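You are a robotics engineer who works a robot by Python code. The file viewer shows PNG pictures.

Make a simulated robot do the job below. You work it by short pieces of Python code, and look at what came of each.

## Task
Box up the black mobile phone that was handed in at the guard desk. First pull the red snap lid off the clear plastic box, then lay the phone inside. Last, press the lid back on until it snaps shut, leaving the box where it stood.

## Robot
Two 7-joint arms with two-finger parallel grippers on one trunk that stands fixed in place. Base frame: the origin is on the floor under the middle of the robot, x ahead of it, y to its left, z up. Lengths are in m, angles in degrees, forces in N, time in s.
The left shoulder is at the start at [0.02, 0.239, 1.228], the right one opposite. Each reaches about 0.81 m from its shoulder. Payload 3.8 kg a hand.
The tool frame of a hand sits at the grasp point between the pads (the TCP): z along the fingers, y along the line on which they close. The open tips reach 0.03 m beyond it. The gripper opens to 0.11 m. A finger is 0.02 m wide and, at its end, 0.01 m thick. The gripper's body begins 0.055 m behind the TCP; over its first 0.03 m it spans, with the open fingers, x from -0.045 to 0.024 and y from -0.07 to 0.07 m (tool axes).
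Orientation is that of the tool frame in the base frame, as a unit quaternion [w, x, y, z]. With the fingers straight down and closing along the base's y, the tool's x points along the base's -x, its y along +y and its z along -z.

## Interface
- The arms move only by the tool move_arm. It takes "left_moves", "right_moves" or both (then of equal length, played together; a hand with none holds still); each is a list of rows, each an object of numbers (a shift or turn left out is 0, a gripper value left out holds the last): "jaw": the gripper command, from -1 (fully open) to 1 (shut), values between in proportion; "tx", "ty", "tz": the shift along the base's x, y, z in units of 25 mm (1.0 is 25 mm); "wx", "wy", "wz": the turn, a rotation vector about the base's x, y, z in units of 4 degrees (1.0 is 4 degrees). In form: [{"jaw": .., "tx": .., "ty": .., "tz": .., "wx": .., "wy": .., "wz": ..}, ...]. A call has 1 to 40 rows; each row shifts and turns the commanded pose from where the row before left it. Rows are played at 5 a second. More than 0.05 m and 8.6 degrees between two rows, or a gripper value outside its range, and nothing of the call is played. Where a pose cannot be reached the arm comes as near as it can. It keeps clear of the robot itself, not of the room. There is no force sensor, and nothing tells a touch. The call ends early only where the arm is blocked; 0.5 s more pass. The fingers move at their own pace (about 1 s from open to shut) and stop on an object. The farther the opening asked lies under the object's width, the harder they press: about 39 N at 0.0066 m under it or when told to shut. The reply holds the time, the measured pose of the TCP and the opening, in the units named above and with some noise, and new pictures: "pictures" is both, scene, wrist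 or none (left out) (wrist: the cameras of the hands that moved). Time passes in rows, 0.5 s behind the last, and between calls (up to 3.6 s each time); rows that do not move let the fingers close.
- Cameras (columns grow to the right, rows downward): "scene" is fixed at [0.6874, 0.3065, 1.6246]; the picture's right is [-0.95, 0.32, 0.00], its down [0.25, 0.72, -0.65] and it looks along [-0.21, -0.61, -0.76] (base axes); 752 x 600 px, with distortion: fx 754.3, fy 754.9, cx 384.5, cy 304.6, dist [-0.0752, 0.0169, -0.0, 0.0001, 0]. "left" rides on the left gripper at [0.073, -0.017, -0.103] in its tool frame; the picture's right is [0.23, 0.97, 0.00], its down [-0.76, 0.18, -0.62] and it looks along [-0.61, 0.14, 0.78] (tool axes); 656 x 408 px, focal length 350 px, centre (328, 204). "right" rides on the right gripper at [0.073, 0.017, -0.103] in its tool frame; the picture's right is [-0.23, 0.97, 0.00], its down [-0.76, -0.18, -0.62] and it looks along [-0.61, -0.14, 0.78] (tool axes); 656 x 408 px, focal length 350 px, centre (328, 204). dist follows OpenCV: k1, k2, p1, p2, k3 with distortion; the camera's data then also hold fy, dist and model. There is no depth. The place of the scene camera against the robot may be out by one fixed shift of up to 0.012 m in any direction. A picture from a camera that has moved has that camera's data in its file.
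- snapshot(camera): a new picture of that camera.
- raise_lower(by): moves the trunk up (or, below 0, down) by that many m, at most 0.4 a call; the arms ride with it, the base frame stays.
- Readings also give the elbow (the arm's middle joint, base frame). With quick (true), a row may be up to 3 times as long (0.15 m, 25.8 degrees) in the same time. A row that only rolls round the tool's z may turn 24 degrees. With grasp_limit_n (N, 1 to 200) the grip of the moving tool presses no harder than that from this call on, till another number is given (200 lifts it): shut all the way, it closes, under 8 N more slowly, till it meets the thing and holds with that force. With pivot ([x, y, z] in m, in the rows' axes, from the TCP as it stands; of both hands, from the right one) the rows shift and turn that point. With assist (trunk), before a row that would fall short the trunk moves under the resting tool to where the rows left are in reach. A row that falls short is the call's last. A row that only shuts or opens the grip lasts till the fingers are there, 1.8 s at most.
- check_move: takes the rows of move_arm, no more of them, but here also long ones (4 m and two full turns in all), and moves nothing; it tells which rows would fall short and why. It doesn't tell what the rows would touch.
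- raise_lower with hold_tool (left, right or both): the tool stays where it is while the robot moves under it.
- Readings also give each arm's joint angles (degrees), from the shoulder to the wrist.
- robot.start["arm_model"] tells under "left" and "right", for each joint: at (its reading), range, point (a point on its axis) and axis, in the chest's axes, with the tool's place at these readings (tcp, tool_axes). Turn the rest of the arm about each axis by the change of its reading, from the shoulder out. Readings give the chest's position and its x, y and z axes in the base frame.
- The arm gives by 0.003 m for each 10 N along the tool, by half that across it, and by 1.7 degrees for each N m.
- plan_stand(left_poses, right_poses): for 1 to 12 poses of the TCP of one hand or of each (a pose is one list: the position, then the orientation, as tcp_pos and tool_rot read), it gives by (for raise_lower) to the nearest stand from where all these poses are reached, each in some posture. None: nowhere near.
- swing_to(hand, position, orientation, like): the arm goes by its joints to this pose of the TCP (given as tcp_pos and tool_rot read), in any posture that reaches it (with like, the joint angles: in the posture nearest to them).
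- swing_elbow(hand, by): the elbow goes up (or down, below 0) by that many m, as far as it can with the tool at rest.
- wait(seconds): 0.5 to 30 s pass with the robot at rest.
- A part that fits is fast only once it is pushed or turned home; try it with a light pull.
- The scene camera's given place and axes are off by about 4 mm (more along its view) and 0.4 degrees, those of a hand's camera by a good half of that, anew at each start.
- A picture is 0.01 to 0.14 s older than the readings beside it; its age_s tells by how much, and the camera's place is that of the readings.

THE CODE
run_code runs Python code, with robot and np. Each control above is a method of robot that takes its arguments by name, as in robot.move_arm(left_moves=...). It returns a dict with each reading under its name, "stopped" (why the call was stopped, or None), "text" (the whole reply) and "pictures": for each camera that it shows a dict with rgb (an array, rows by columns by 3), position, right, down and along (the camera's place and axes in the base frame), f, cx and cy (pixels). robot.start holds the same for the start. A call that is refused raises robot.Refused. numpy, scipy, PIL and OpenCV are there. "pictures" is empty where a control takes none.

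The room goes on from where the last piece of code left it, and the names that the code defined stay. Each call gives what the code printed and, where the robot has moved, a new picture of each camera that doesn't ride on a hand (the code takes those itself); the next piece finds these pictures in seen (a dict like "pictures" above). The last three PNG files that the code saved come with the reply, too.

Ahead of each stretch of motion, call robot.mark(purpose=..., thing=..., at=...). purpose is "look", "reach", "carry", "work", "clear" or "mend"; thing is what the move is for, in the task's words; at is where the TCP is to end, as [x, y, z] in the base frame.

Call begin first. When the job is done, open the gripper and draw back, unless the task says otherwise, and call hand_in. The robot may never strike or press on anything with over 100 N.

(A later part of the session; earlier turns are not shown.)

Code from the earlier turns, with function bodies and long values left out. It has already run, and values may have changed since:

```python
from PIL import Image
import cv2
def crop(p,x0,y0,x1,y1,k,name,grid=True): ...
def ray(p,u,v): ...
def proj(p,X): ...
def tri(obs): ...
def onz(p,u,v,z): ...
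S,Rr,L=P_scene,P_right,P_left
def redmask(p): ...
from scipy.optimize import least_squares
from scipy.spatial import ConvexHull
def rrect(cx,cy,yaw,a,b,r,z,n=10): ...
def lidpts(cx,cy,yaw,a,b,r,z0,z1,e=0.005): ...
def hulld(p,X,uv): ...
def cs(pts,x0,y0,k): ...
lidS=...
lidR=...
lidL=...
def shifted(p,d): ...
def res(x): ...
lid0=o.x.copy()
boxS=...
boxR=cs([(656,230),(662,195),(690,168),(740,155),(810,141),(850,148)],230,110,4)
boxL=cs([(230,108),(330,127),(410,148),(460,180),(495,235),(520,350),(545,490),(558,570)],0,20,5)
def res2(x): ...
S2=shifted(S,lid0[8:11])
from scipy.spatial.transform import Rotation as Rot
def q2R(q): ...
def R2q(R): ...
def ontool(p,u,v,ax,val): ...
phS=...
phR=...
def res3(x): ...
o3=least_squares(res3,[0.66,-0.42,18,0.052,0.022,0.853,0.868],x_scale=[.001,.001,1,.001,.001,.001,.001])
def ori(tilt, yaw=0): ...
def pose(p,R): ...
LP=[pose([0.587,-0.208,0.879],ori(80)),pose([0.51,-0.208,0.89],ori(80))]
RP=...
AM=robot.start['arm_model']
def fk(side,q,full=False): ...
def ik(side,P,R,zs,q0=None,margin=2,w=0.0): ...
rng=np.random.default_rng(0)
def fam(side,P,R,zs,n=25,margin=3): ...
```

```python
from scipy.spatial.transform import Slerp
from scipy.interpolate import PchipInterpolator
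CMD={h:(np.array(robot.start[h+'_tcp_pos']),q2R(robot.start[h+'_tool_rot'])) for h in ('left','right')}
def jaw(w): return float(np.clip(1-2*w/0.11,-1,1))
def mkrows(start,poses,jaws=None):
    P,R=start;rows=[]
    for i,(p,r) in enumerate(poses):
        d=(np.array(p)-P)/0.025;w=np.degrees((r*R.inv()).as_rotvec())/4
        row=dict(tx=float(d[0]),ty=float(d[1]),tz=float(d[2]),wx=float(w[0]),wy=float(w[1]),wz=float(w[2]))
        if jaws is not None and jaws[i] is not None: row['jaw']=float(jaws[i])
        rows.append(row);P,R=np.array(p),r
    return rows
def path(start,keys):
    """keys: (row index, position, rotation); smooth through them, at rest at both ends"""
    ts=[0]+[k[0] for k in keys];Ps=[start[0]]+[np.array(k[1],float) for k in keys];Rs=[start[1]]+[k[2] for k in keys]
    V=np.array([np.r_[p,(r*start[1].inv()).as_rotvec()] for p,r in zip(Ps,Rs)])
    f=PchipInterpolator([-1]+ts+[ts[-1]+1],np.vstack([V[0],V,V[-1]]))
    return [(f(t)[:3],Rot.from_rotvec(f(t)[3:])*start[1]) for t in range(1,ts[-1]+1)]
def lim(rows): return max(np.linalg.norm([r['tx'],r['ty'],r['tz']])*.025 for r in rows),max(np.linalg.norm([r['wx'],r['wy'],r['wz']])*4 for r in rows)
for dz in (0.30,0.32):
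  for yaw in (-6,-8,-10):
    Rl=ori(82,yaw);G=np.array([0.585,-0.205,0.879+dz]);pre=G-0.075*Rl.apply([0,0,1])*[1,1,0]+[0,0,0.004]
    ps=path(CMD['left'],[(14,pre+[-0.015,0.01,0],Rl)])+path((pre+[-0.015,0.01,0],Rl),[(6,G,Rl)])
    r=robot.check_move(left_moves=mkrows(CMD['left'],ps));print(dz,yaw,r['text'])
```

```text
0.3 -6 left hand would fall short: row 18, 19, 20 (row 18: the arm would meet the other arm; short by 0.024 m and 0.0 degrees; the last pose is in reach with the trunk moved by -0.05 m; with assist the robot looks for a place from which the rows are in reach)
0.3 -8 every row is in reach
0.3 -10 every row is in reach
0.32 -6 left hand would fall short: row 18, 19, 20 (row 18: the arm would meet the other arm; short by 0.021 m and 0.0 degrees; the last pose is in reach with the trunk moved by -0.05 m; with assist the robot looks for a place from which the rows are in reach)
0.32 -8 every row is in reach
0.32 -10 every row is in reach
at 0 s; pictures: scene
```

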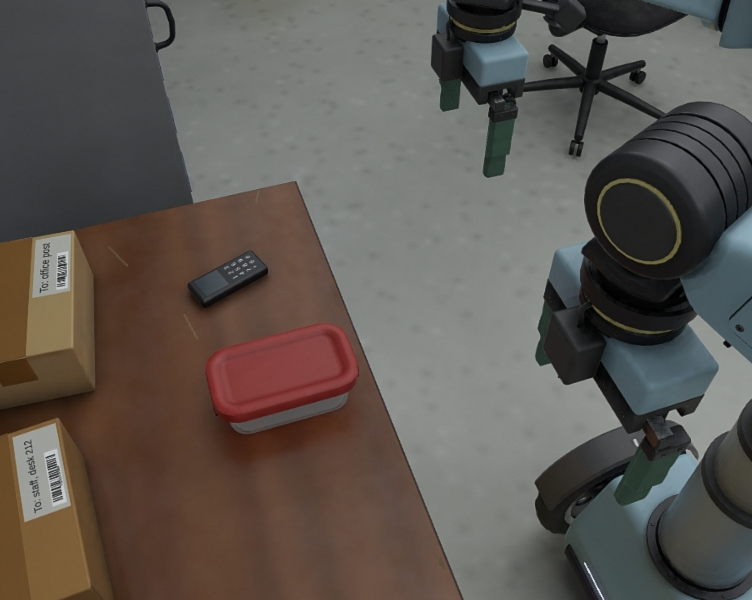

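```python
Ppre=np.array([0.618,-0.208,1.0]);
qT,e,a=ik('right',Ppre+[0,0,0.3],ori(20),1.2283,[109,29,-85,60,87,-88,38],w=0.01);print(qT.round(1),e,a)
q0=np.array(AM['right']['at'])
for t in np.linspace(0,1,11):
    P,O,pts=fk('right',q0+(qT-q0)*t,True);print(round(t,1),(P+[0,0,1.2283]).round(3),O[:,2].round(2),(pts[5]+[0,0,1.2283]).round(3))
for t,off in ((24,0.0),(26,0.0),(28,0),(30,0),(24,0.01),(26,0.01),(28,0.01)):
    R_=ori(t,20);tip=np.array([0.6647-off*.94,-0.4197-off*.342,0.859]);P=tip-0.03*R_.apply([0,0,1])
    for zs in (0.928,1.03):
        q,e,a=ik('right',P,R_,zs,[93,46,-71,52,88,-74,-16],w=0.01);q2,e2,a2=ik('right',P+[-0.02,0.02,0.09],R_,zs,q,w=0.01)
        print(t,off,zs,q.round(0),round(e,1),q2.round(0),round(e2,1))
```

```text
[113.4  20.3 -85.5  48.5  88.7 -96.3  28.3] 0.0011891696996133407 0.00017360791279156387
0.0 [ 0.391 -0.29   1.149] [ 0.  0. -1.] [ 0.391 -0.29   1.339]
0.1 [ 0.408 -0.197  1.18 ] [-0.05  0.46 -0.88] [ 0.417 -0.285  1.348]
0.2 [ 0.432 -0.123  1.25 ] [-0.05  0.82 -0.57] [ 0.441 -0.279  1.358]
0.3 [ 0.474 -0.084  1.339] [ 0.05  0.99 -0.16] [ 0.464 -0.271  1.369]
0.4 [ 0.537 -0.085  1.418] [0.28 0.94 0.2 ] [ 0.484 -0.263  1.381]
0.5 [ 0.611 -0.116  1.465] [0.57 0.73 0.38] [ 0.503 -0.254  1.394]
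0.6 [ 0.678 -0.161  1.467] [0.84 0.44 0.31] [ 0.518 -0.245  1.408]
0.7 [ 0.718 -0.202  1.431] [0.98 0.18 0.04] [ 0.531 -0.236  1.423]
0.8 [ 0.72  -0.224  1.375] [ 0.94  0.01 -0.34] [ 0.542 -0.227  1.44 ]
0.9 [ 0.684 -0.225  1.325] [ 0.71 -0.04 -0.7 ] [ 0.549 -0.218  1.458]
1.0 [ 0.618 -0.209  1.3  ] [ 0.34  0.   -0.94] [ 0.553 -0.209  1.479]
24 0.0 0.928 [ 99.  34. -75.  30.  86. -85. -24.] 0.0 [109.  32. -75.  29.  85. -94. -22.] 0.0
24 0.0 1.03 [ 88.  40. -75.  42.  87. -75. -20.] 0.0 [ 96.  43. -75.  50.  86. -84. -12.] 0.0
26 0.0 0.928 [ 98.  37. -74.  36.  86. -83. -22.] 0.0 [108.  35. -74.  35.  86. -92. -19.] 0.0
26 0.0 1.03 [ 87.  42. -74.  45.  87. -73. -19.] 0.0 [ 95.  45. -74.  54.  86. -82. -11.] 0.0
28 0 0.928 [ 97.  40. -73.  41.  87. -81. -20.] 0.0 [106.  38. -73.  40.  86. -90. -17.] 0.0
28 0 1.03 [ 86.  44. -74.  49.  87. -71. -18.] 0.0 [ 94.  46. -73.  56.  86. -80. -10.] 0.0
30 0 0.928 [ 96.  42. -73.  44.  87. -80. -18.] 0.0 [106.  40. -73.  44.  87. -89. -15.] 0.0
30 0 1.03 [ 85.  46. -73.  51.  87. -69. -17.] 0.0 [ 93.  48. -73.  59.  87. -78. -10.] 0.0
24 0.01 0.928 [ 98.  38. -75.  37.  86. -85. -21.] 0.0 [108.  35. -75.  36.  86. -94. -18.] 0.0
24 0.01 1.03 [ 87.  43. -75.  47.  87. -75. -18.] 0.0 [ 96.  45. -74.  54.  86. -85. -11.] 0.0
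26 0.01 0.928 [ 97.  41. -74.  42.  87. -84. -19.] 0.0 [107.  38. -74.  41.  86. -93. -16.] 0.0
26 0.01 1.03 [ 86.  45. -74.  50.  87. -73. -17.] 0.0 [ 95.  47. -74.  57.  86. -83. -10.] 0.0
28 0.01 0.928 [ 96.  43. -73.  45.  87. -82. -18.] 0.0 [106.  40. -73.  45.  86. -91. -15.] 0.0
28 0.01 1.03 [ 85.  47. -74.  53.  87. -71. -16.] 0.0 [ 94.  49. -73.  60.  87. -81.  -9.] 0.0
at 0 s; pictures: none, as the robot has not moved
```

```python
robot.mark(purpose='reach',thing='red snap lid',at=[0.618,-0.208,1.3])
r=robot.swing_to(hand='right',position=[0.618,-0.208,1.3],orientation=R2q(ori(20)),like=[float(v) for v in qT]);print(r['text'])
```

```text
t: 5.5
left_tcp_pos: [0.4628, 0.0835, 1.1886]
left_tool_rot: [0.0, 0.0, 1.0, 0.0]
left_gripper_width: 0.1099
left_joint angles: [104.8, 22.8, -84.7, 86.7, -76.7, 101.6, -114.1]
left_elbow: [0.3191, 0.3376, 1.3125]
right_tcp_pos: [0.6183, -0.208, 1.3002]
right_tool_rot: [0.176, 0.0, 0.984, 0.001]
right_gripper_width: 0.1101
right_joint angles: [113.2, 20.6, -85.4, 49.3, 88.5, -96.0, 28.7]
right_elbow: [0.3045, -0.3228, 1.3541]
trunk travel left (down, up): [-0.325, 0.245]
chest position: [0.0001, -0.0003, 1.2292]
chest axes: [[1.0, 0.0, 0.0], [0.0, 1.0, 0.0], [0.0, 0.0, 1.0]]
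at 6 s; pictures: scene
```

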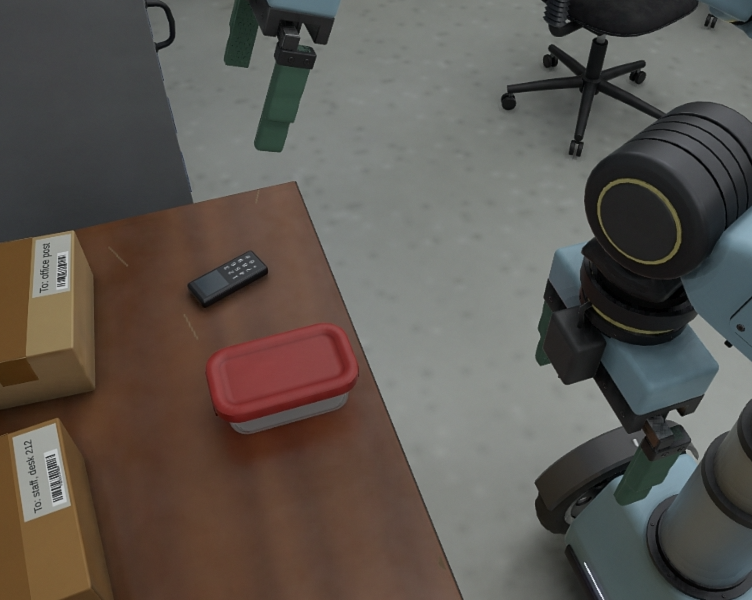

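```python
CMD['right']=(np.array([0.618,-0.208,1.3]),ori(20))
for dz in (0.30,0.315):
  for yaw in (-2,-4,-5,-6,-7):
    Rl=ori(82,yaw);G=np.array([0.585,-0.205,0.879+dz]);pre=G-0.075*Rl.apply([0,0,1])*[1,1,0]+[0,0,0.004]
    ps=path(CMD['left'],[(14,pre+[-0.015,0.01,0],Rl)])+path((pre+[-0.015,0.01,0],Rl),[(6,G,Rl)])
    r=robot.check_move(left_moves=mkrows(CMD['left'],ps));print(dz,yaw,r['text'][:200])
R1=robot.snapshot(camera='right')['pictures']['right'];Image.fromarray(R1['rgb']).save('r.png')
```

```text
0.3 -2 every row is in reach
0.3 -4 every row is in reach
0.3 -5 every row is in reach
0.3 -6 every row is in reach
0.3 -7 every row is in reach
0.315 -2 every row is in reach
0.315 -4 every row is in reach
0.315 -5 every row is in reach
0.315 -6 every row is in reach
0.315 -7 every row is in reach
at 6 s; pictures: scene, r.png
```

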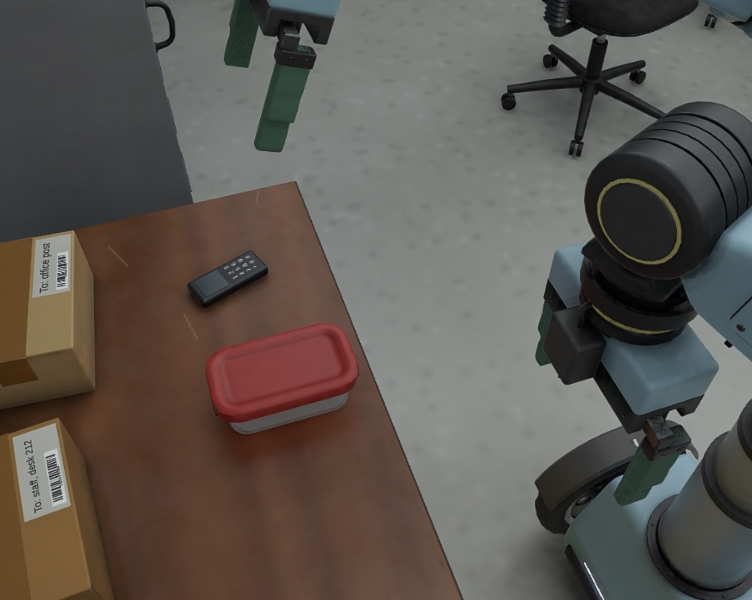

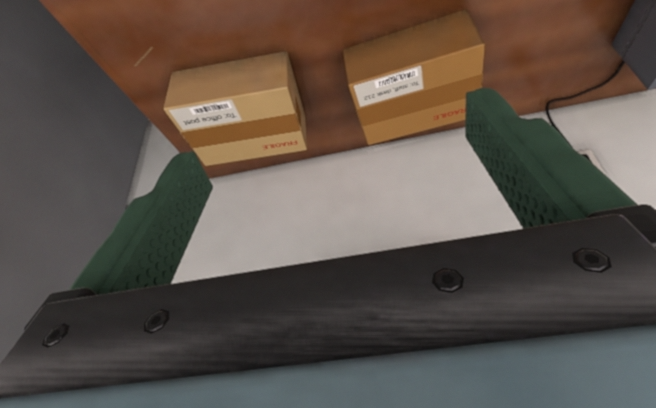

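```python
robot.mark(purpose='reach',thing='red snap lid',at=[0.618,-0.208,1.0])
r=robot.raise_lower(by=-0.30);print(r['text'])
R2=robot.snapshot(camera='right')['pictures']['right'];Image.fromarray(R2['rgb']).save('r.png')
L2=robot.snapshot(camera='left')['pictures']['left'];Image.fromarray(L2['rgb']).save('l.png')
```

```text
t: 9.4
left_tcp_pos: [0.4628, 0.0847, 0.8885]
left_tool_rot: [0.0, 0.0, 1.0, 0.0]
left_gripper_width: 0.1099
left_joint angles: [104.6, 22.8, -84.5, 86.8, -76.9, 101.7, -114.1]
left_elbow: [0.3175, 0.3354, 1.0098]
right_tcp_pos: [0.6188, -0.2083, 1.0005]
right_tool_rot: [0.176, -0.001, 0.984, 0.001]
right_gripper_width: 0.1101
right_joint angles: [113.2, 20.6, -85.3, 49.2, 88.5, -96.0, 28.6]
right_elbow: [0.3055, -0.3223, 1.0554]
trunk travel left (down, up): [-0.025, 0.545]
chest position: [0.0, 0.0, 0.93]
chest axes: [[1.0, 0.0, -0.0001], [0.0, 1.0, 0.0], [0.0001, 0.0, 1.0]]
at 9 s; pictures: scene, r.png, l.png
```

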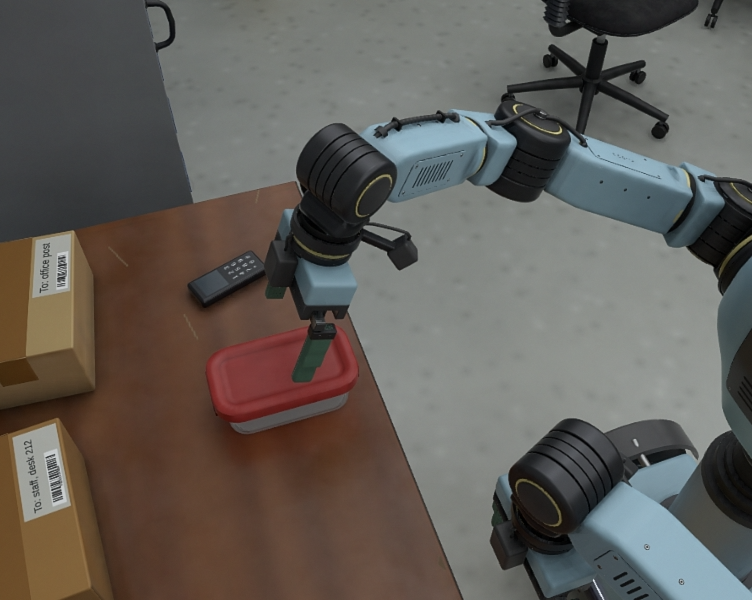

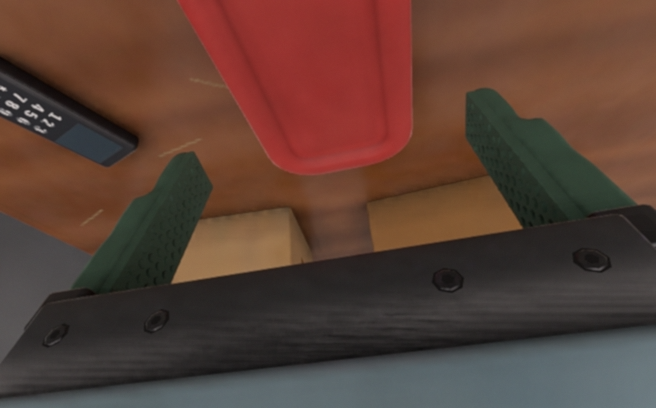

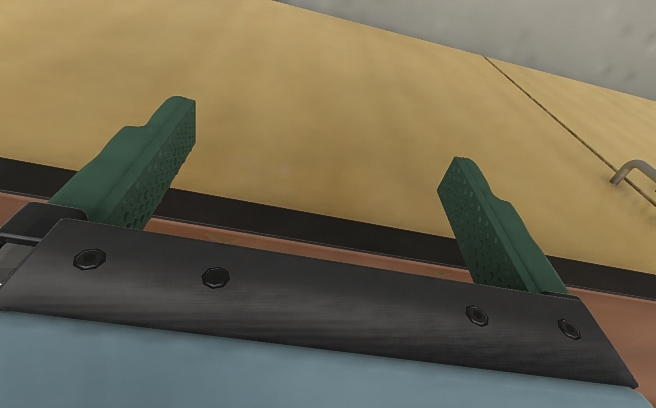

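```python
def overlay(p,Xs,name,box=None,k=2,hull=True):
    x0,y0,x1,y1=box or (0,0,p['rgb'].shape[1],p['rgb'].shape[0])
    im=cv2.resize(np.ascontiguousarray(p['rgb'][y0:y1,x0:x1]),None,fx=k,fy=k,interpolation=cv2.INTER_CUBIC)
    for X,c in zip(Xs,[(0,255,0),(0,255,255),(255,255,0),(255,0,255),(255,255,255)]*3):
        uv=proj(p,X)
        if hull and len(uv)>2: uv=uv[ConvexHull(uv).vertices]
        cv2.polylines(im,[np.round(((uv-[x0,y0]+0.5)*k-0.5)*16).astype(np.int32)],True,c,1,cv2.LINE_AA,4)
    Image.fromarray(im).save(name)
overlay(R2,[lidpts(*lid0[:8]),lidpts(*o3.x[:5],0.005,0.855,0.8665,e=0.003)],'a.png',(0,0,460,220),2)
overlay(L2,[np.array([[0.527,y,0.853] for y in (-0.05,0.25)])],'b.png',k=2)
```

```text
at 9 s; pictures: a.png, b.png
```

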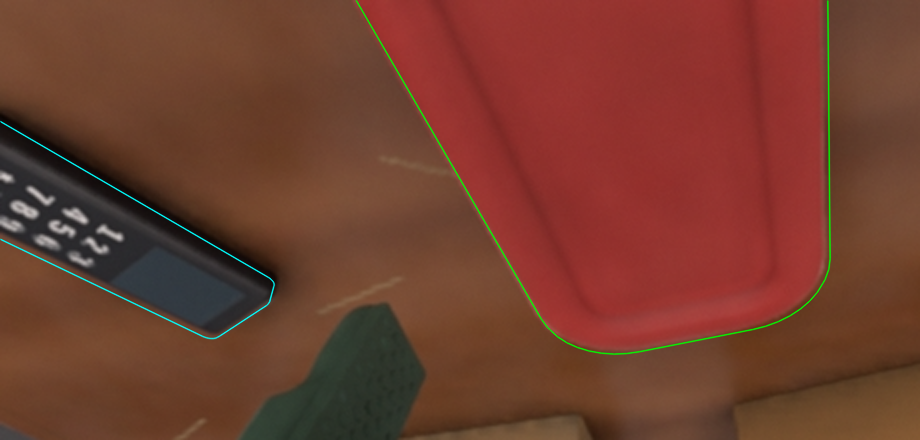

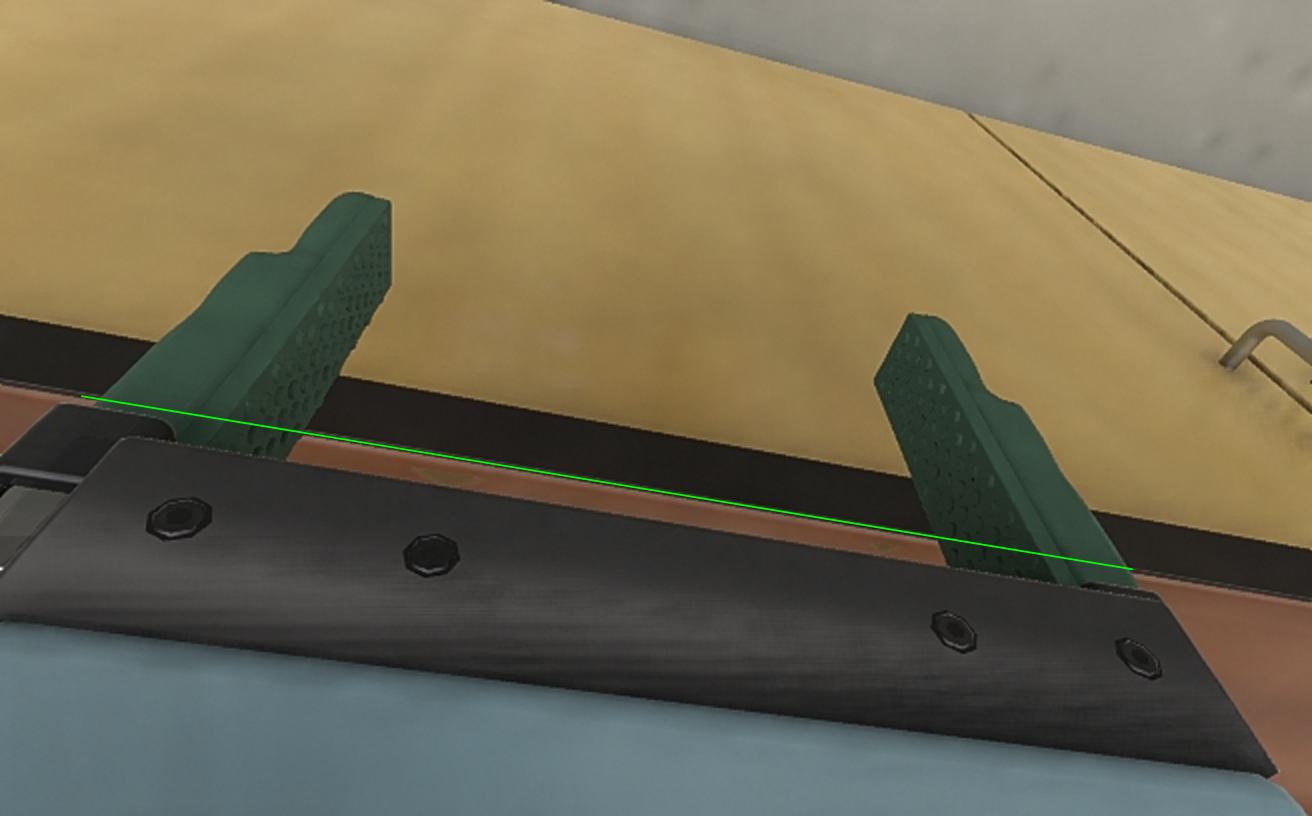

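```python
LOG=[]
def meas(r,h): return np.array(r[h+'_tcp_pos']),q2R(r[h+'_tool_rot'])
def show(r):
    print('t',r['t'],'stopped',r['stopped'],'chest',r['chest position'])
    for h in ('left','right'):
        P,R=meas(r,h);print(h,P,'err mm',((P-CMD[h][0])*1000).round(1),'deg',np.degrees((R*CMD[h][1].inv()).as_rotvec()).round(2),'w',r[h+'_gripper_width'],r[h+'_joint angles'])
def go(left=None,right=None,lj=None,rj=None,check=True,**kw):
    a={}
    if left is not None: a['left_moves']=mkrows(CMD['left'],left,lj)
    if right is not None: a['right_moves']=mkrows(CMD['right'],right,rj)
    for v in a.values():
        d,w=lim(v);assert d<0.05 and w<8.6,(d,w)
    if check:
        t=robot.check_move(**a)['text']
        if 'every row is in reach' not in t: print(t);return None
    r=robot.move_arm(**a,**kw)
    if left is not None: CMD['left']=(np.array(left[-1][0]),left[-1][1])
    if right is not None: CMD['right']=(np.array(right[-1][0]),right[-1][1])
    LOG.append(r);show(r)
    if r['stopped'] or 'short' in r['text']: print(r['text'])
    return r
def snap(c,name=None):
    p=robot.snapshot(camera=c)['pictures'][c]
    if name: Image.fromarray(p['rgb']).save(name)
    return p
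CMD['left']=meas(r,'left');CMD['right']=meas(r,'right')
Rl=ori(82,-5)
preL=np.array([0.505,-0.199,0.882])
ps=path(CMD['left'],[(8,[0.468,-0.08,0.888],ori(48,-8)),(16,preL,Rl)])
robot.mark(purpose='reach',thing='clear plastic box',at=[0.585,-0.206,0.879])
r=go(left=ps)
L3=snap('left','l.png')
```

```text
t 12.9 stopped None chest [-0.0001, -0.0001, 0.9299]
left [ 0.5044 -0.2012  0.8816] err mm [-0.6 -2.2 -0.4] deg [-0.1   0.12  0.05] w 0.1099 [106.2, -20.7, -109.3, 78.6, -152.0, 85.2, -69.9]
right [ 0.6187 -0.2085  1.0001] err mm [-0.1 -0.2 -0.4] deg [0. 0. 0.] w 0.1101 [113.1, 20.6, -85.3, 49.3, 88.4, -96.0, 28.6]
at 13 s; pictures: scene, l.png
```

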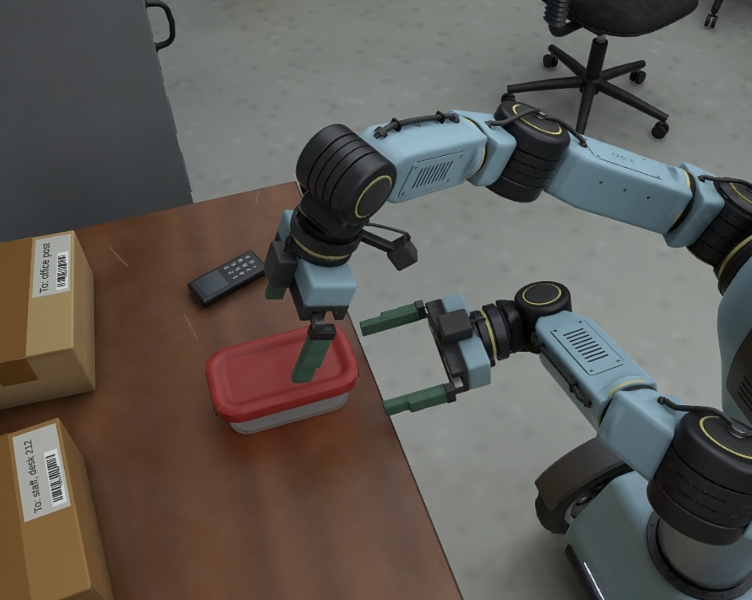

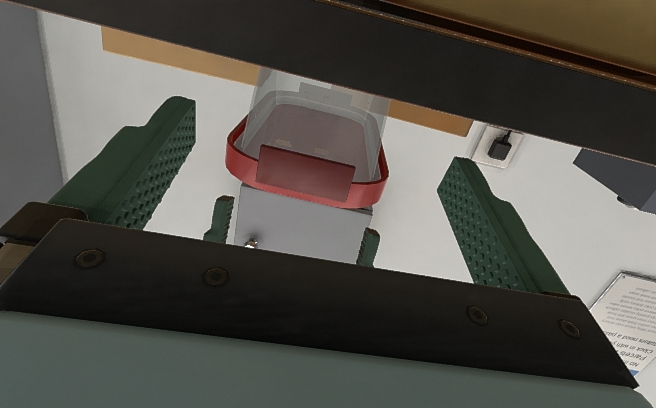

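```python
crop(L3,210,55,410,225,6,'a.png')
bx=np.vstack([rrect(lid0[0],lid0[1],0,0.0726,0.0371,0.0228,z) for z in (0.856,0.905)])
overlay(L3,[lidpts(*lid0[:8]),bx,rrect(*lid0[:7])],'b.png',(210,55,410,225),6)
```

```text
at 13 s; pictures: a.png, b.png
```

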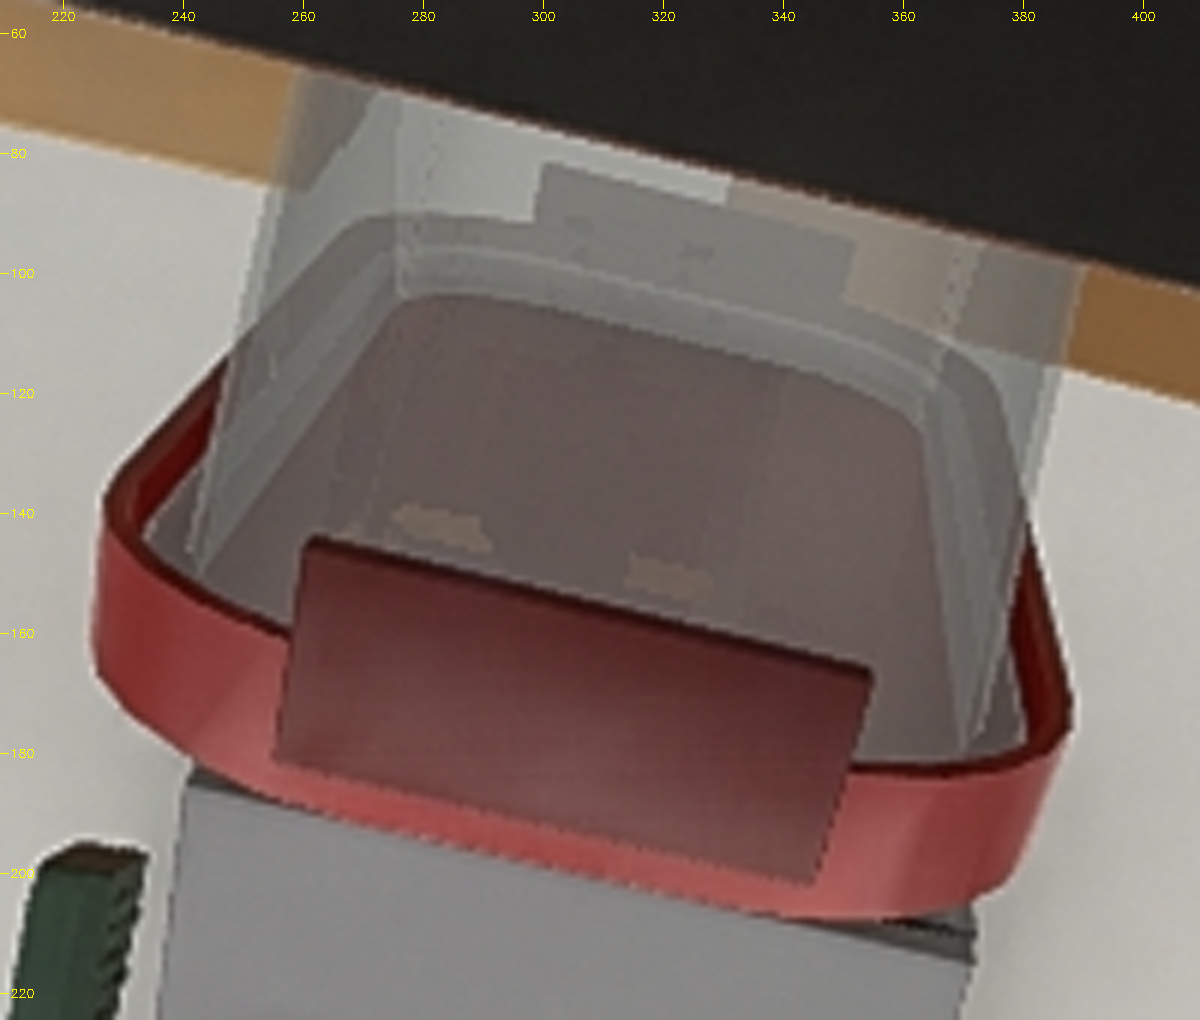

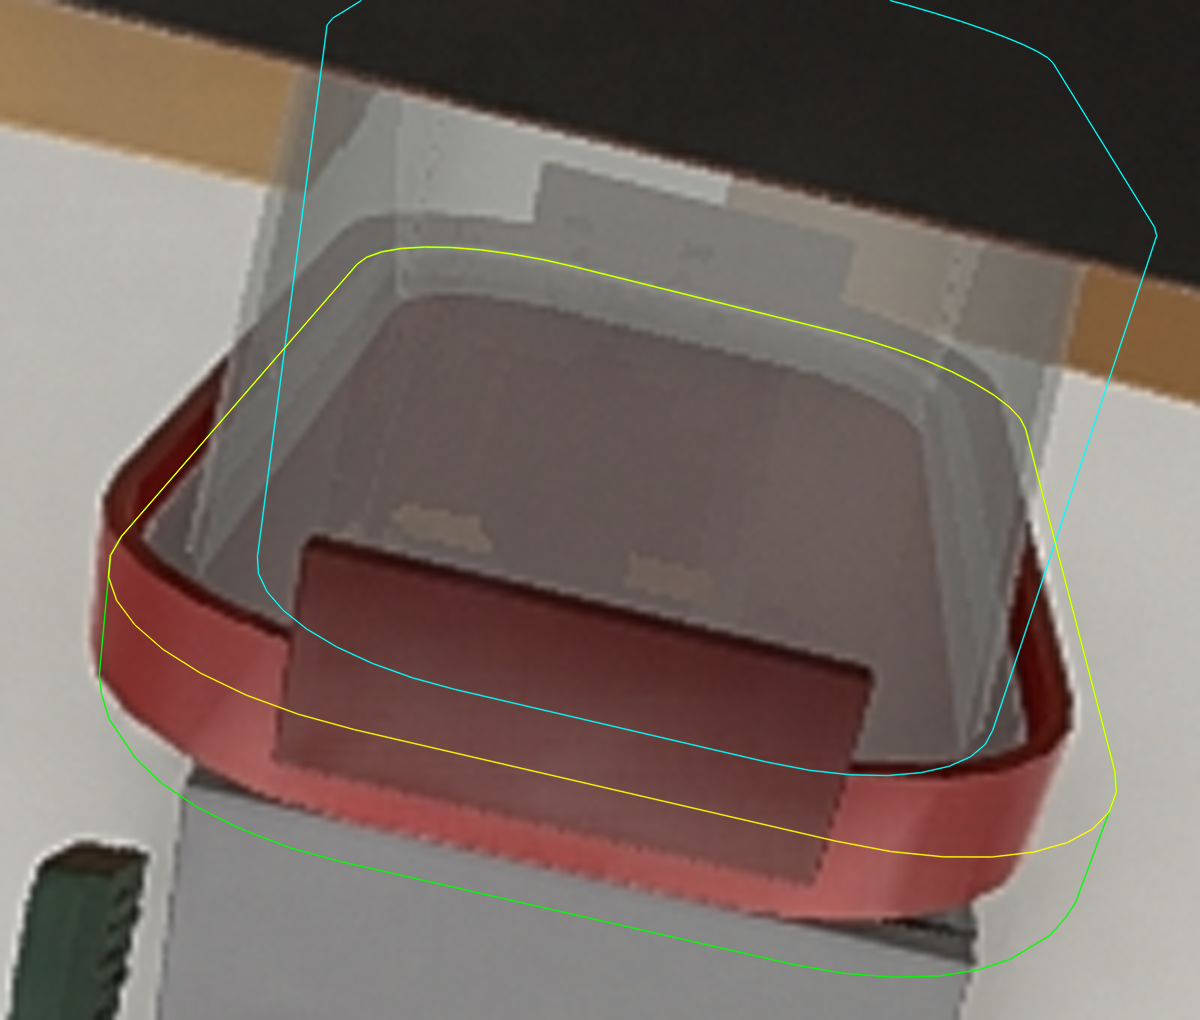

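```python
L3=snap('left');S3=snap('scene');R3=snap('right')
print({k:v for k,v in L3.items() if k!='rgb'})
def tile(items,name,k=8,w=60,h=60,cols=3):
    ims=[]
    for p,u,v in items:
        x0,y0=int(u-w/2),int(v-h/2)
        im=cv2.resize(np.ascontiguousarray(p['rgb'][y0:y0+h,x0:x0+w]),None,fx=k,fy=k,interpolation=cv2.INTER_CUBIC)
        im=np.clip(255*(im/255.)**0.7,0,255).astype(np.uint8)
        for x in range((x0//10+1)*10,x0+w,10):
            X=int((x-x0+0.5)*k); cv2.line(im,(X,0),(X,8),(255,255,0),1); cv2.putText(im,str(x),(X-12,20),0,0.4,(255,255,0),1)
        for y in range((y0//10+1)*10,y0+h,10):
            Y=int((y-y0+0.5)*k); cv2.line(im,(0,Y),(8,Y),(255,255,0),1); cv2.putText(im,str(y),(10,Y+4),0,0.4,(255,255,0),1)
        ims.append(im)
    while len(ims)%cols: ims.append(np.zeros_like(ims[0]))
    Image.fromarray(np.vstack([np.hstack(ims[i:i+cols]) for i in range(0,len(ims),cols)])).save(name)
tile([(L3,185,120),(L3,455,175),(R3,195,175),(R3,480,112)],'a.png',cols=2)
tile([(S3,375,328),(S3,398,405),(S3,303,370),(S3,275,288)],'b.png',k=12,w=40,h=40,cols=2)
crop(R3,0,40,240,240,5,'c.png')
```

```text
{'position': array([ 0.3914, -0.209 ,  0.8236]), 'right': array([ 0.0508,  0.9727, -0.2264]), 'down': array([-0.4919,  0.2217,  0.8419]), 'along': array([0.8692, 0.0686, 0.4897]), 'f': 350.1, 'cx': 328.0, 'cy': 204.0, 'age_s': 0.117}
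at 13 s; pictures: a.png, b.png, c.png
```

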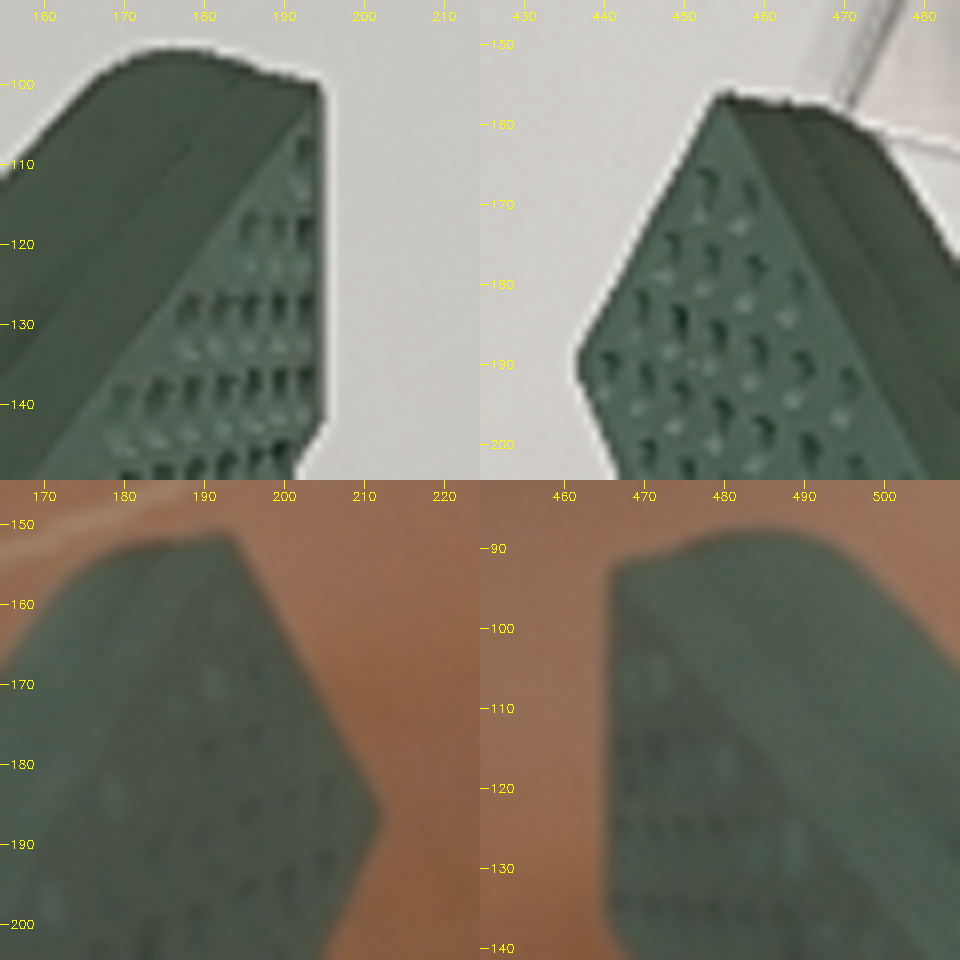

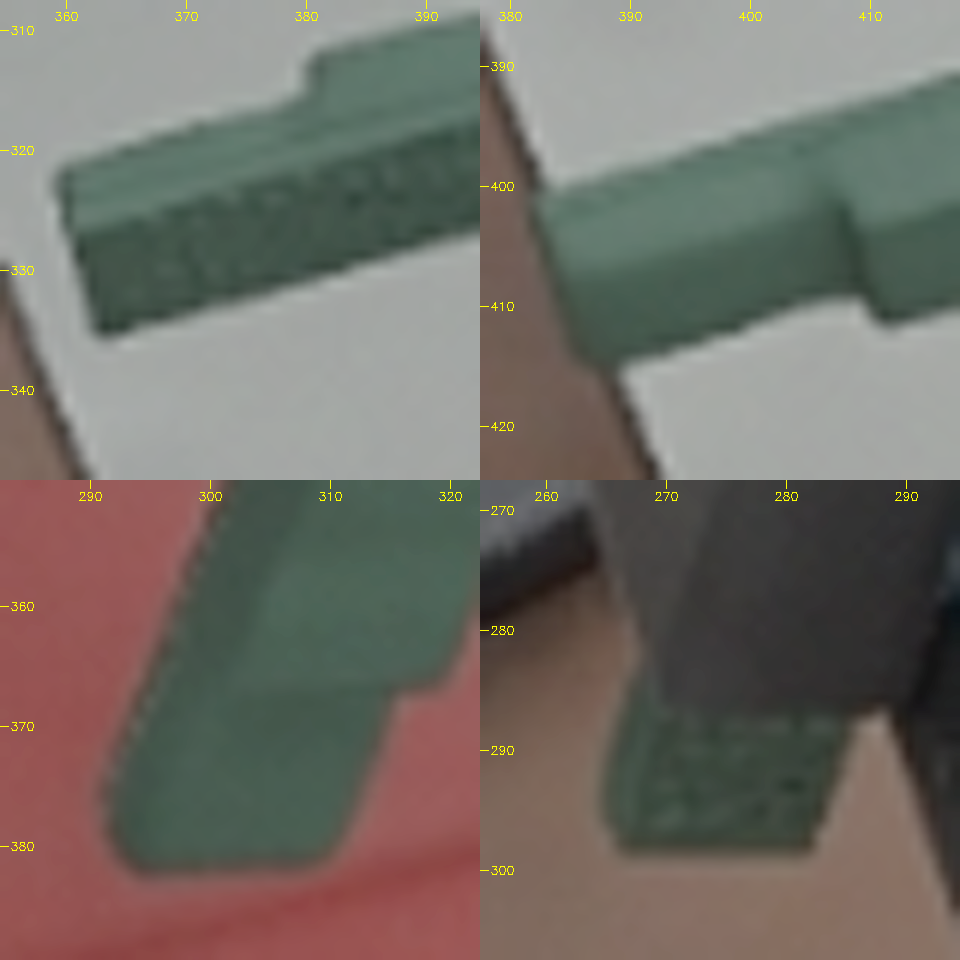

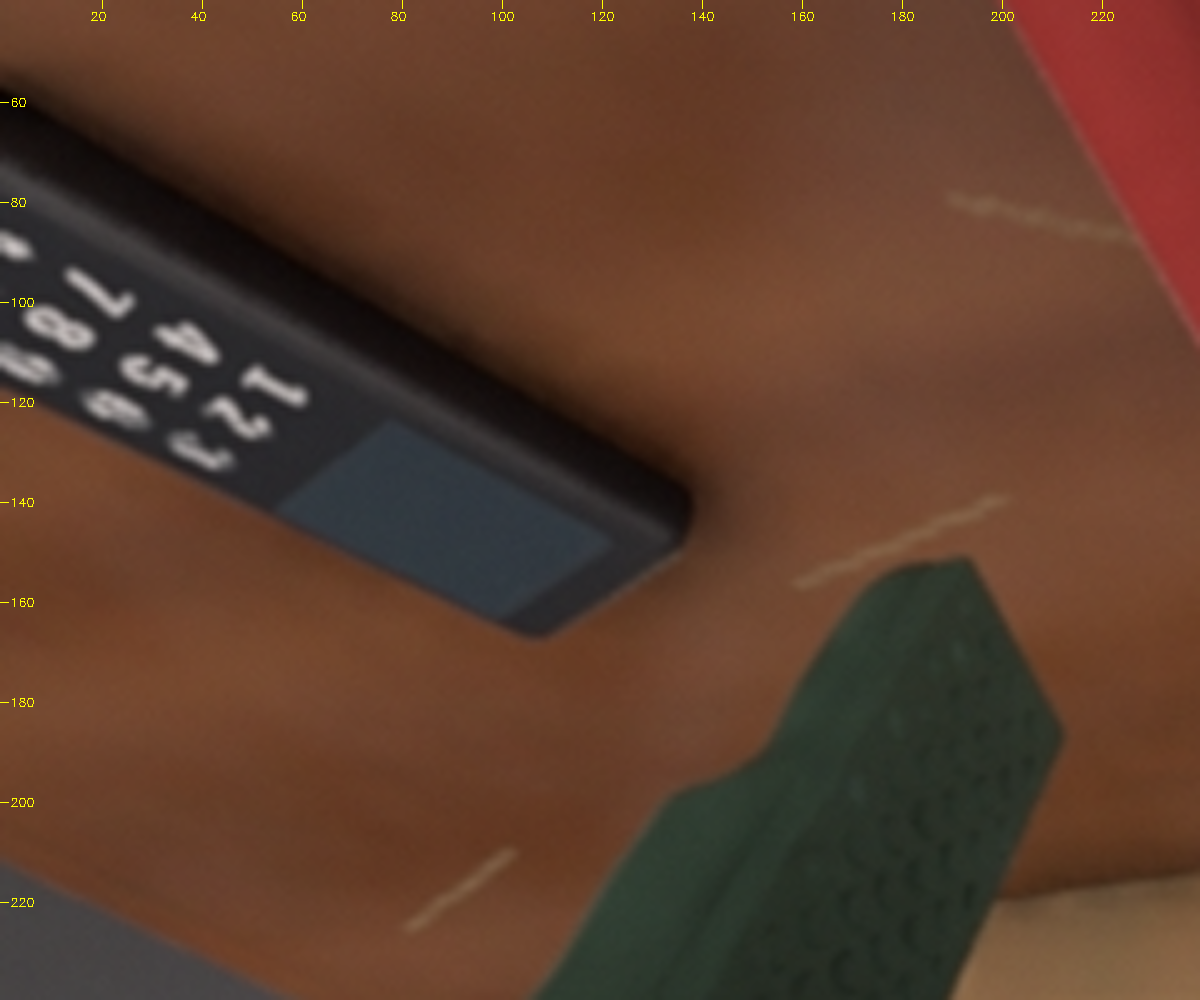

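```python
def corr(p,c):
    B=np.array([p['right'],p['down'],p['along']]).T
    U,_,Vt=np.linalg.svd(B);B=U@Vt
    q=dict(p);q['position']=np.array(p['position'])+B@c[:3]
    B2=B@Rot.from_rotvec(c[3:]).as_matrix();q['right'],q['down'],q['along']=B2.T;return q
TOOL={'L3':meas(r,'left'),'R3':meas(r,'right'),'R0':meas(robot.start,'right'),'L0':meas(robot.start,'left')}
def toolfromcam(p,ref,refT):
    # tool pose that goes with a wrist picture
    B=np.array([p['right'],p['down'],p['along']]).T;B0=np.array([ref['right'],ref['down'],ref['along']]).T
    D=Rot.from_matrix(B@B0.T);return np.array(p['position'])+D.apply(refT[0]-ref['position']),D*refT[1]
print(toolfromcam(L3,L,TOOL['L0'])[0],toolfromcam(R3,Rr,TOOL['R0'])[0])
TOOL['L3']=toolfromcam(L3,L,TOOL['L0'])
lidL3=cs([(104,497),(95,590),(95,665),(130,720),(190,762),(280,800),(500,853),(750,908),(870,918),(960,905),(1005,880),(1040,800),(1072,720),(1052,620),(1030,530),(985,378),(940,340),(500,218),(380,215),(340,232),(220,362),(160,425)],210,55,6)
# lid outline in R3, found by colour
def contour(p,seed):
    m=redmask(p).astype(np.uint8);m=cv2.morphologyEx(m,cv2.MORPH_OPEN,np.ones((3,3)))
    n,lab=cv2.connectedComponents(m);m=(lab==lab[seed[1],seed[0]]).astype(np.uint8)
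    return max(cv2.findContours(m,cv2.RETR_EXTERNAL,cv2.CHAIN_APPROX_NONE)[0],key=len)[:,0].astype(float)
def refine(p,uv,nrm,w=4):
    im=cv2.GaussianBlur(p['rgb'].astype(np.float32),(0,0),0.6);out=[]
    for a,n in zip(uv,nrm):
        ts=np.arange(-w,w+.01,0.25);P=a+ts[:,None]*n
        v=cv2.remap(im,P[:,0].astype(np.float32)[None],P[:,1].astype(np.float32)[None],cv2.INTER_LINEAR)[0]
        g=np.linalg.norm(v[4:]-v[:-4],axis=1);g2=np.maximum(g-0.6*g.max(),0);out.append(a+n*(g2@ts[2:-2])/g2.sum())
    return np.array(out)
c=contour(R3,(320,80));tg=np.roll(c,-4,0)-np.roll(c,4,0);nr=np.c_[tg[:,1],-tg[:,0]];nr/=np.linalg.norm(nr,axis=1)[:,None]
k=np.where(c[:,1]>6)[0][::20];lidR3=refine(R3,c[k],nr[k],3)
PTS={'k1':[('S',234.5,277),('Rr',290.5,232),('R3',54.5,117)],'k3':[('S',226,267),('Rr',278,238),('R3',40,130)],
 'k7':[('S',248,269.3),('Rr',281,223),('R3',19.5,98)],'k#':[('S',247.5,256.5),('Rr',264.5,224)],
 'sc1':[('S',206,295.7),('Rr',311.5,249.5),('R3',122,147.8)],'sc2':[('S',228.5,283.8),('Rr',299,235),('R3',77.5,122.8)],
 'a1':[('S',183.5,313.5),('Rr',321,255.5),('R3',158,156.8)],'a2':[('S',197,339),('Rr',348.5,247),('R3',201.5,139)],'b1':[('Rr',356.5,217),('R3',189,79)]}
X0={k:tri([({'S':S2,'Rr':Rr,'R3':R3}[n],u,v) for n,u,v in ob])[0] for k,ob in PTS.items()}
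EDGE={'S':cs([(725,0),(912,470),(1098,935)],170,230,5),'Rr':cs([(5,197),(450,101),(880,10)],230,110,4),'L2':cs([(5,381),(320,433),(640,487),(930,536),(1300,600)],0,0,2),'L3':cs([(60,10),(560,133),(1190,287)],210,55,6)}
def unpack(x):
    return dict(cS=x[0:6],cL=x[6:12],cR=x[12:18],tipz=x[18],lid=x[19:27],clip=x[27:31],tz=x[31],ex=x[32],pts=x[33:].reshape(-1,3))
def BA(x,verbose=False):
    u=unpack(x);C={'S':corr(S,u['cS']),'L':corr(L,u['cL']),'L2':corr(L2,u['cL']),'L3':corr(L3,u['cL']),'Rr':corr(Rr,u['cR']),'R3':corr(R3,u['cR'])}
    out={}
    def tip(T,sx,sy): return T[0]+T[1].apply([0.01*sx,0.055*sy,u['tipz']])
    out['tips']=np.concatenate([(proj(C[c],tip(TOOL[t],sx,sy))[0]-uv)/1.0 for c,t,sx,sy,uv in [
      ('L','L0',1,-1,(194.8,100.2)),('L','L0',-1,-1,(195,142)),('L','L0',1,1,(454.3,156)),('L','L0',-1,1,(436.4,189.8)),
      ('Rr','R0',1,-1,(193,150.7)),('Rr','R0',-1,-1,(212.3,186.3)),('Rr','R0',1,1,(465.6,92)),('Rr','R0',-1,1,(465,137)),
      ('S','L3',-1,-1,(360.6,327)),('S','L3',1,-1,(362.7,336)),('S','R3',-1,-1,(266,298.7)),('S','R3',1,-1,(282,298.7)),('S','R0',-1,-1,(442.8,110.8)),('S','R0',1,-1,(458.2,107.5)),
      ('L3','R3',1,-1,(234,197))]])
    X=lidpts(*u['lid'])
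    for n,uv in (('S',lidS),('Rr',lidR),('L',lidL),('L3',lidL3),('R3',lidR3)): out['lid'+n]=hulld(C[n],X,uv)/1.0
    l=u['lid'];hw,zb,zt,off=u['clip'];Rz=Rot.from_euler('z',l[2],degrees=True)
    def cp(sx,sy,z): return Rz.apply([sx*(l[3]+off),sy*hw,0])+[l[0],l[1],z]
    out['clip']=np.concatenate([proj(C[c],cp(*a))[0]-uv for c,a,uv in [('Rr',(-1,1,zb),(447,151)),('Rr',(-1,-1,zb),(405,159.5)),('Rr',(-1,1,zt),(452,159.5)),('L',(-1,1,zb),(65.5,49)),('L',(-1,1,zt),(54.5,53.5)),
       ('L3',(-1,-1,zb),(260.3,146)),('L3',(-1,1,zb),(355.3,168)),('L3',(-1,-1,zt),(255,181)),('L3',(-1,1,zt),(345,202)),('L3',(1,-1,zb),(300,81.3)),('L3',(1,1,zb),(352,94))]])
    out['pts']=np.concatenate([(proj(C[n],P)[0]-(a,b))/0.7 for (k,ob),P in zip(PTS.items(),u['pts']) for n,a,b in ob])
    out['tz']=(u['pts'][-3:,2]-u['tz'])/0.0002
    e=[]
    for n,uvs in EDGE.items():
        A=np.array([u['ex'],0,u['tz']])-C[n]['position'];N=np.cross(A,[0,1,0]);N/=np.linalg.norm(N)
        e+=[ray(C[n],*uv)[1]@N*C[n]['f']/2.0 for uv in uvs]
    out['edge']=np.array(e)
    out['prior']=np.r_[u['cS'][:3]/0.007,u['cS'][3:]/0.006,u['cL'][:3]/0.002,u['cL'][3:]/0.004,u['cR'][:3]/0.002,u['cR'][3:]/0.004,(u['tipz']-0.029)/0.002]
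    if verbose:
        for k,v in out.items(): print(k,v.round(1))
    return np.concatenate(list(out.values()))
x0=np.r_[np.zeros(18),0.028,lid0[:8],0.025,0.892,0.912,0.001,0.853,0.527,np.concatenate(list(X0.values()))]
ob=least_squares(BA,x0,x_scale=np.where(np.arange(len(x0))==21,1,0.001),loss='soft_l1');U=unpack(ob.x)
for k,v in U.items(): print(k,np.round(v,4))
_=BA(ob.x,True)
```

```text
[ 0.50402428 -0.20147441  0.88074496] [ 0.61887433 -0.20845297  0.99915395]
cS [-0.001  -0.0026  0.0024 -0.0081 -0.0022 -0.0018]
cL [ 0.0008  0.     -0.0024 -0.0018  0.001  -0.0002]
cR [-0.0002  0.0007  0.0059 -0.0056 -0.002  -0.0032]
tipz 0.0286
lid [ 0.6399 -0.2111 -0.0137  0.0846  0.0488  0.0292  0.9015  0.9186]
clip [2.470e-02 8.918e-01 9.122e-01 1.000e-04]
tz 0.8494
ex 0.5306
pts [[ 0.6617 -0.4124  0.8657]
 [ 0.6699 -0.4341  0.8652]
 [ 0.6416 -0.4206  0.8649]
 [ 0.637  -0.4445  0.8659]
 [ 0.7046 -0.3911  0.8655]
 [ 0.6715 -0.4025  0.865 ]
 [ 0.739  -0.3849  0.8494]
 [ 0.7291 -0.3358  0.8494]
 [ 0.6689 -0.3118  0.8494]]
tips [ 0.3 -1.   0.3  1.4 -0.2 -1.5 -1.2  0.7  0.2 -1.7  1.4  0.6 -0.2 -1.1
 -0.3  1.   0.4 -0.   0.9  0.2 -0.1  0.1  0.7 -0.  -0.7  0.1  0.5  0.1
 -4.6  4.8]
lidS [-0.5 -0.2 -0.7 -0.9 -0.6 -0.4 -0.2  0.2 -0.1 -0.1 -0.6  0.   0.4 -0.
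  0.1  1.3  0.  -0.5 -0.5 -0.3 -0.3 -0.2  0.1  0.5  0.3  0.5  0.2 -0.3]
lidRr [ 0.4 -0.1 -0.6 -0.6 -0.   0.2 -0.1  0.3  0.7 -0.   0.4  0.5]
lidL [ 0.3  0.7  0.   0.1  0.1  0.2  0.1  0.8  0.5  0.2  0.1  0.7  0.2 -0.4]
lidL3 [-0.5 -0.4  0.2  0.4  0.1 -0.1  0.  -0.2 -0.5 -0.2 -0.1 -1.4 -0.6 -0.3
 -0.4 -0.7  0.4  0.4  0.  -0.1 -0.2  0. ]
lidR3 [-0.1 -0.1  0.2  0.4 -0.2  0.7  0.3  0.1  0.4 -0.5 -0.2  0.2  0.2 -0.3
 -0.6  0.3  0.1  0.4  0.4  0.2  0.   0. ]
clip [ 1.1 -0.3  0.3 -0.5  0.9  0.6 -0.2 -0.8 -0.7  0.1 -0.1 -0.5 -0.1  0.
  0.1 -0.   0.2 -0.4  0.2  0.3 -0.   0.6]
pts [-0.  -0.1 -0.   0.   0.1 -0.1 -0.6  0.7  0.7 -0.1 -0.6  0.1 -0.3  0.4
  0.3 -0.2 -0.3  0.1 -0.2 -0.3  0.2 -0.3  0.   0.3  0.  -0.5 -0.1  0.3
  0.4  0.4 -0.5  0.4  0.1  0.1  0.1 -0.1 -0.2  0.2  0.1 -0.1  0.   0.4
  0.4 -0.2 -0.4  0.3  0.4  0.1 -0.2  0. ]
tz [ 0. -0. -0.]
edge [ 0.2  0.1 -0.1 -0.  -0.5 -0.6 -0.2 -0.2  0.1  0.4  0.8  0.3  0.1 -0.3]
prior [-0.1 -0.4  0.3 -1.3 -0.4 -0.3  0.4  0.  -1.2 -0.5  0.2 -0.  -0.1  0.3
  2.9 -1.4 -0.5 -0.8 -0.2]
at 13 s; pictures: none, as the robot has not moved
```

```python
import inspect
_BA=BA
def BA2(x):
    v=_BA(x);u=unpack(x);T=TOOL['R3']
    v[28:30]=proj(corr(L3,u['cL']),T[0]+T[1].apply([-0.01,-0.055,u['tipz']]))[0]-(234,197);return v
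ob=least_squares(BA2,ob.x,x_scale=np.where(np.arange(len(x0))==21,1,0.001),loss='soft_l1');U=unpack(ob.x)
for k,v in U.items():
    if k!='pts': print(k,np.round(v,4))
print(ob.fun[:30].round(1))
cS=lambda p:corr(p,U['cS']);cL=lambda p:corr(p,U['cL']);cR=lambda p:corr(p,U['cR'])
LID=U['lid'].copy();TZ=U['tz']
boxL3=cs([(297,66),(268,200),(232,345),(1087,263),(1058,380),(1028,495)],210,55,6)
def res2(x):
    X=np.vstack([rrect(LID[0],LID[1],LID[2],x[0],x[1],x[2],TZ+0.001),rrect(LID[0],LID[1],LID[2],x[0]+x[3],x[1]+x[3],x[2]+x[3],0.91)])
    return np.r_[hulld(cS(S),X,boxS),hulld(cR(Rr),X,boxR),hulld(cL(L),X,boxL),hulld(cL(L3),X,boxL3)]
o2=least_squares(res2,[0.075,0.04,0.02,0.002],x_scale=0.001);print('box',o2.x.round(4),o2.fun.round(1))
phR3=cs([(5,92),(200,202),(400,313),(600,428),(685,482),(692,510),(680,545),(610,592),(540,638),(500,625),(300,527),(100,435)],0,40,5)
def res3(x):
    X=lidpts(x[0],x[1],x[2],x[3],x[4],0.005,TZ+0.002,x[5],e=0.003)
    return np.r_[hulld(cS(S),X,phS),hulld(cR(Rr),X,phR),hulld(cR(R3),X,phR3)]
o3=least_squares(res3,[0.67,-0.42,20,0.052,0.022,0.865],x_scale=[.001,.001,1,.001,.001,.001]);print('phone',o3.x.round(4),o3.fun.round(1))
PH=o3.x.copy()
for yaw in (-5,-6,-7,-8):
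    q,e,a=ik('left',[0.590,-0.2095,0.8755],ori(82,yaw),0.93,r['left_joint angles'],margin=2);print(yaw,q.round(1),round(e,1),round(a,2))
```

```text
cS [-0.0013 -0.0028  0.0021 -0.0082 -0.0019 -0.0019]
cL [ 0.0009  0.     -0.0024 -0.0014  0.0014 -0.0007]
cR [-0.0002  0.0007  0.0058 -0.0054 -0.0019 -0.0029]
tipz 0.0285
lid [ 0.6399 -0.211  -0.0178  0.0847  0.0488  0.0292  0.9015  0.9185]
clip [2.470e-02 8.917e-01 9.121e-01 1.000e-04]
tz 0.8494
ex 0.5305
[ 0.  -0.9  0.   1.5 -0.4 -1.2 -1.4  0.9  0.1 -1.5  1.2  0.7 -0.2 -1.1
 -0.3  1.   0.5 -0.1  0.9  0.1 -0.  -0.   0.7 -0.1 -0.7  0.1  0.5  0.1
  1.2  0.9]
box [0.0717 0.0356 0.0208 0.0058] [ 1.1  0.6 -0.1 -0.2  0.3  0.4  0.4  0.2 -0.1  0.6  0.3  0.9  0.5  0.1
 -0.4 -0.3 -1.   0.4 -0.2 -0.6 -0.9 -1.4 -0.6 -0.3 -0.4  0.1 -0.1  0.4
  0.5 -0.  -0.8]
phone [ 0.6707 -0.4215 20.6289  0.0518  0.0224  0.8636] [ 0.4 -0.2 -0.1  0.   0.3  0.8  0.4  0.3  0.1 -0.2 -0.4 -0.5 -0.2 -0.
  0.3  0.  -1.  -0.7 -0.6 -1.5 -1.3 -0.5 -0.6 -0.5  0.3 -0.2 -0.9 -0.1
  0.3  1.   1.1  0.4  0.6  0.3 -0.4  0.4  0.2 -0.3  0.2]
-5 [  95.6  -21.  -103.7   58.5 -162.    70.8  -81.6] 7.1 0.8
-6 [  95.7  -21.  -104.    58.4 -162.    69.9  -81.5] 4.9 0.55
-7 [  95.8  -21.  -104.3   58.3 -162.    68.9  -81.4] 2.8 0.31
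-8 [  95.9  -21.  -104.6   58.1 -162.    68.   -81.2] 0.7 0.08
at 13 s; pictures: none, as the robot has not moved
```

```python
Rl=ori(82,-7);GL=np.array([0.590,-0.2085,0.8755])
ps=path(CMD['left'],[(8,GL,Rl)])
robot.mark(purpose='reach',thing='clear plastic box',at=GL.tolist())
r=go(left=ps,lj=[None]*4+[jaw(0.106),jaw(0.102),jaw(0.099),jaw(0.096)])
L4=snap('left','l.png')
```

```text
t 14.8 stopped None chest [-0.0001, -0.0001, 0.9299]
left [ 0.5891 -0.2101  0.876 ] err mm [-0.9 -1.6  0.5] deg [ 0.08  0.12 -0.08] w 0.096 [101.4, -23.6, -112.9, 57.0, -153.5, 66.5, -75.6]
right [ 0.6188 -0.2086  1.    ] err mm [ 0.  -0.3 -0.5] deg [0. 0. 0.] w 0.1101 [113.1, 20.6, -85.3, 49.3, 88.4, -95.9, 28.6]
at 15 s; pictures: scene, l.png
```

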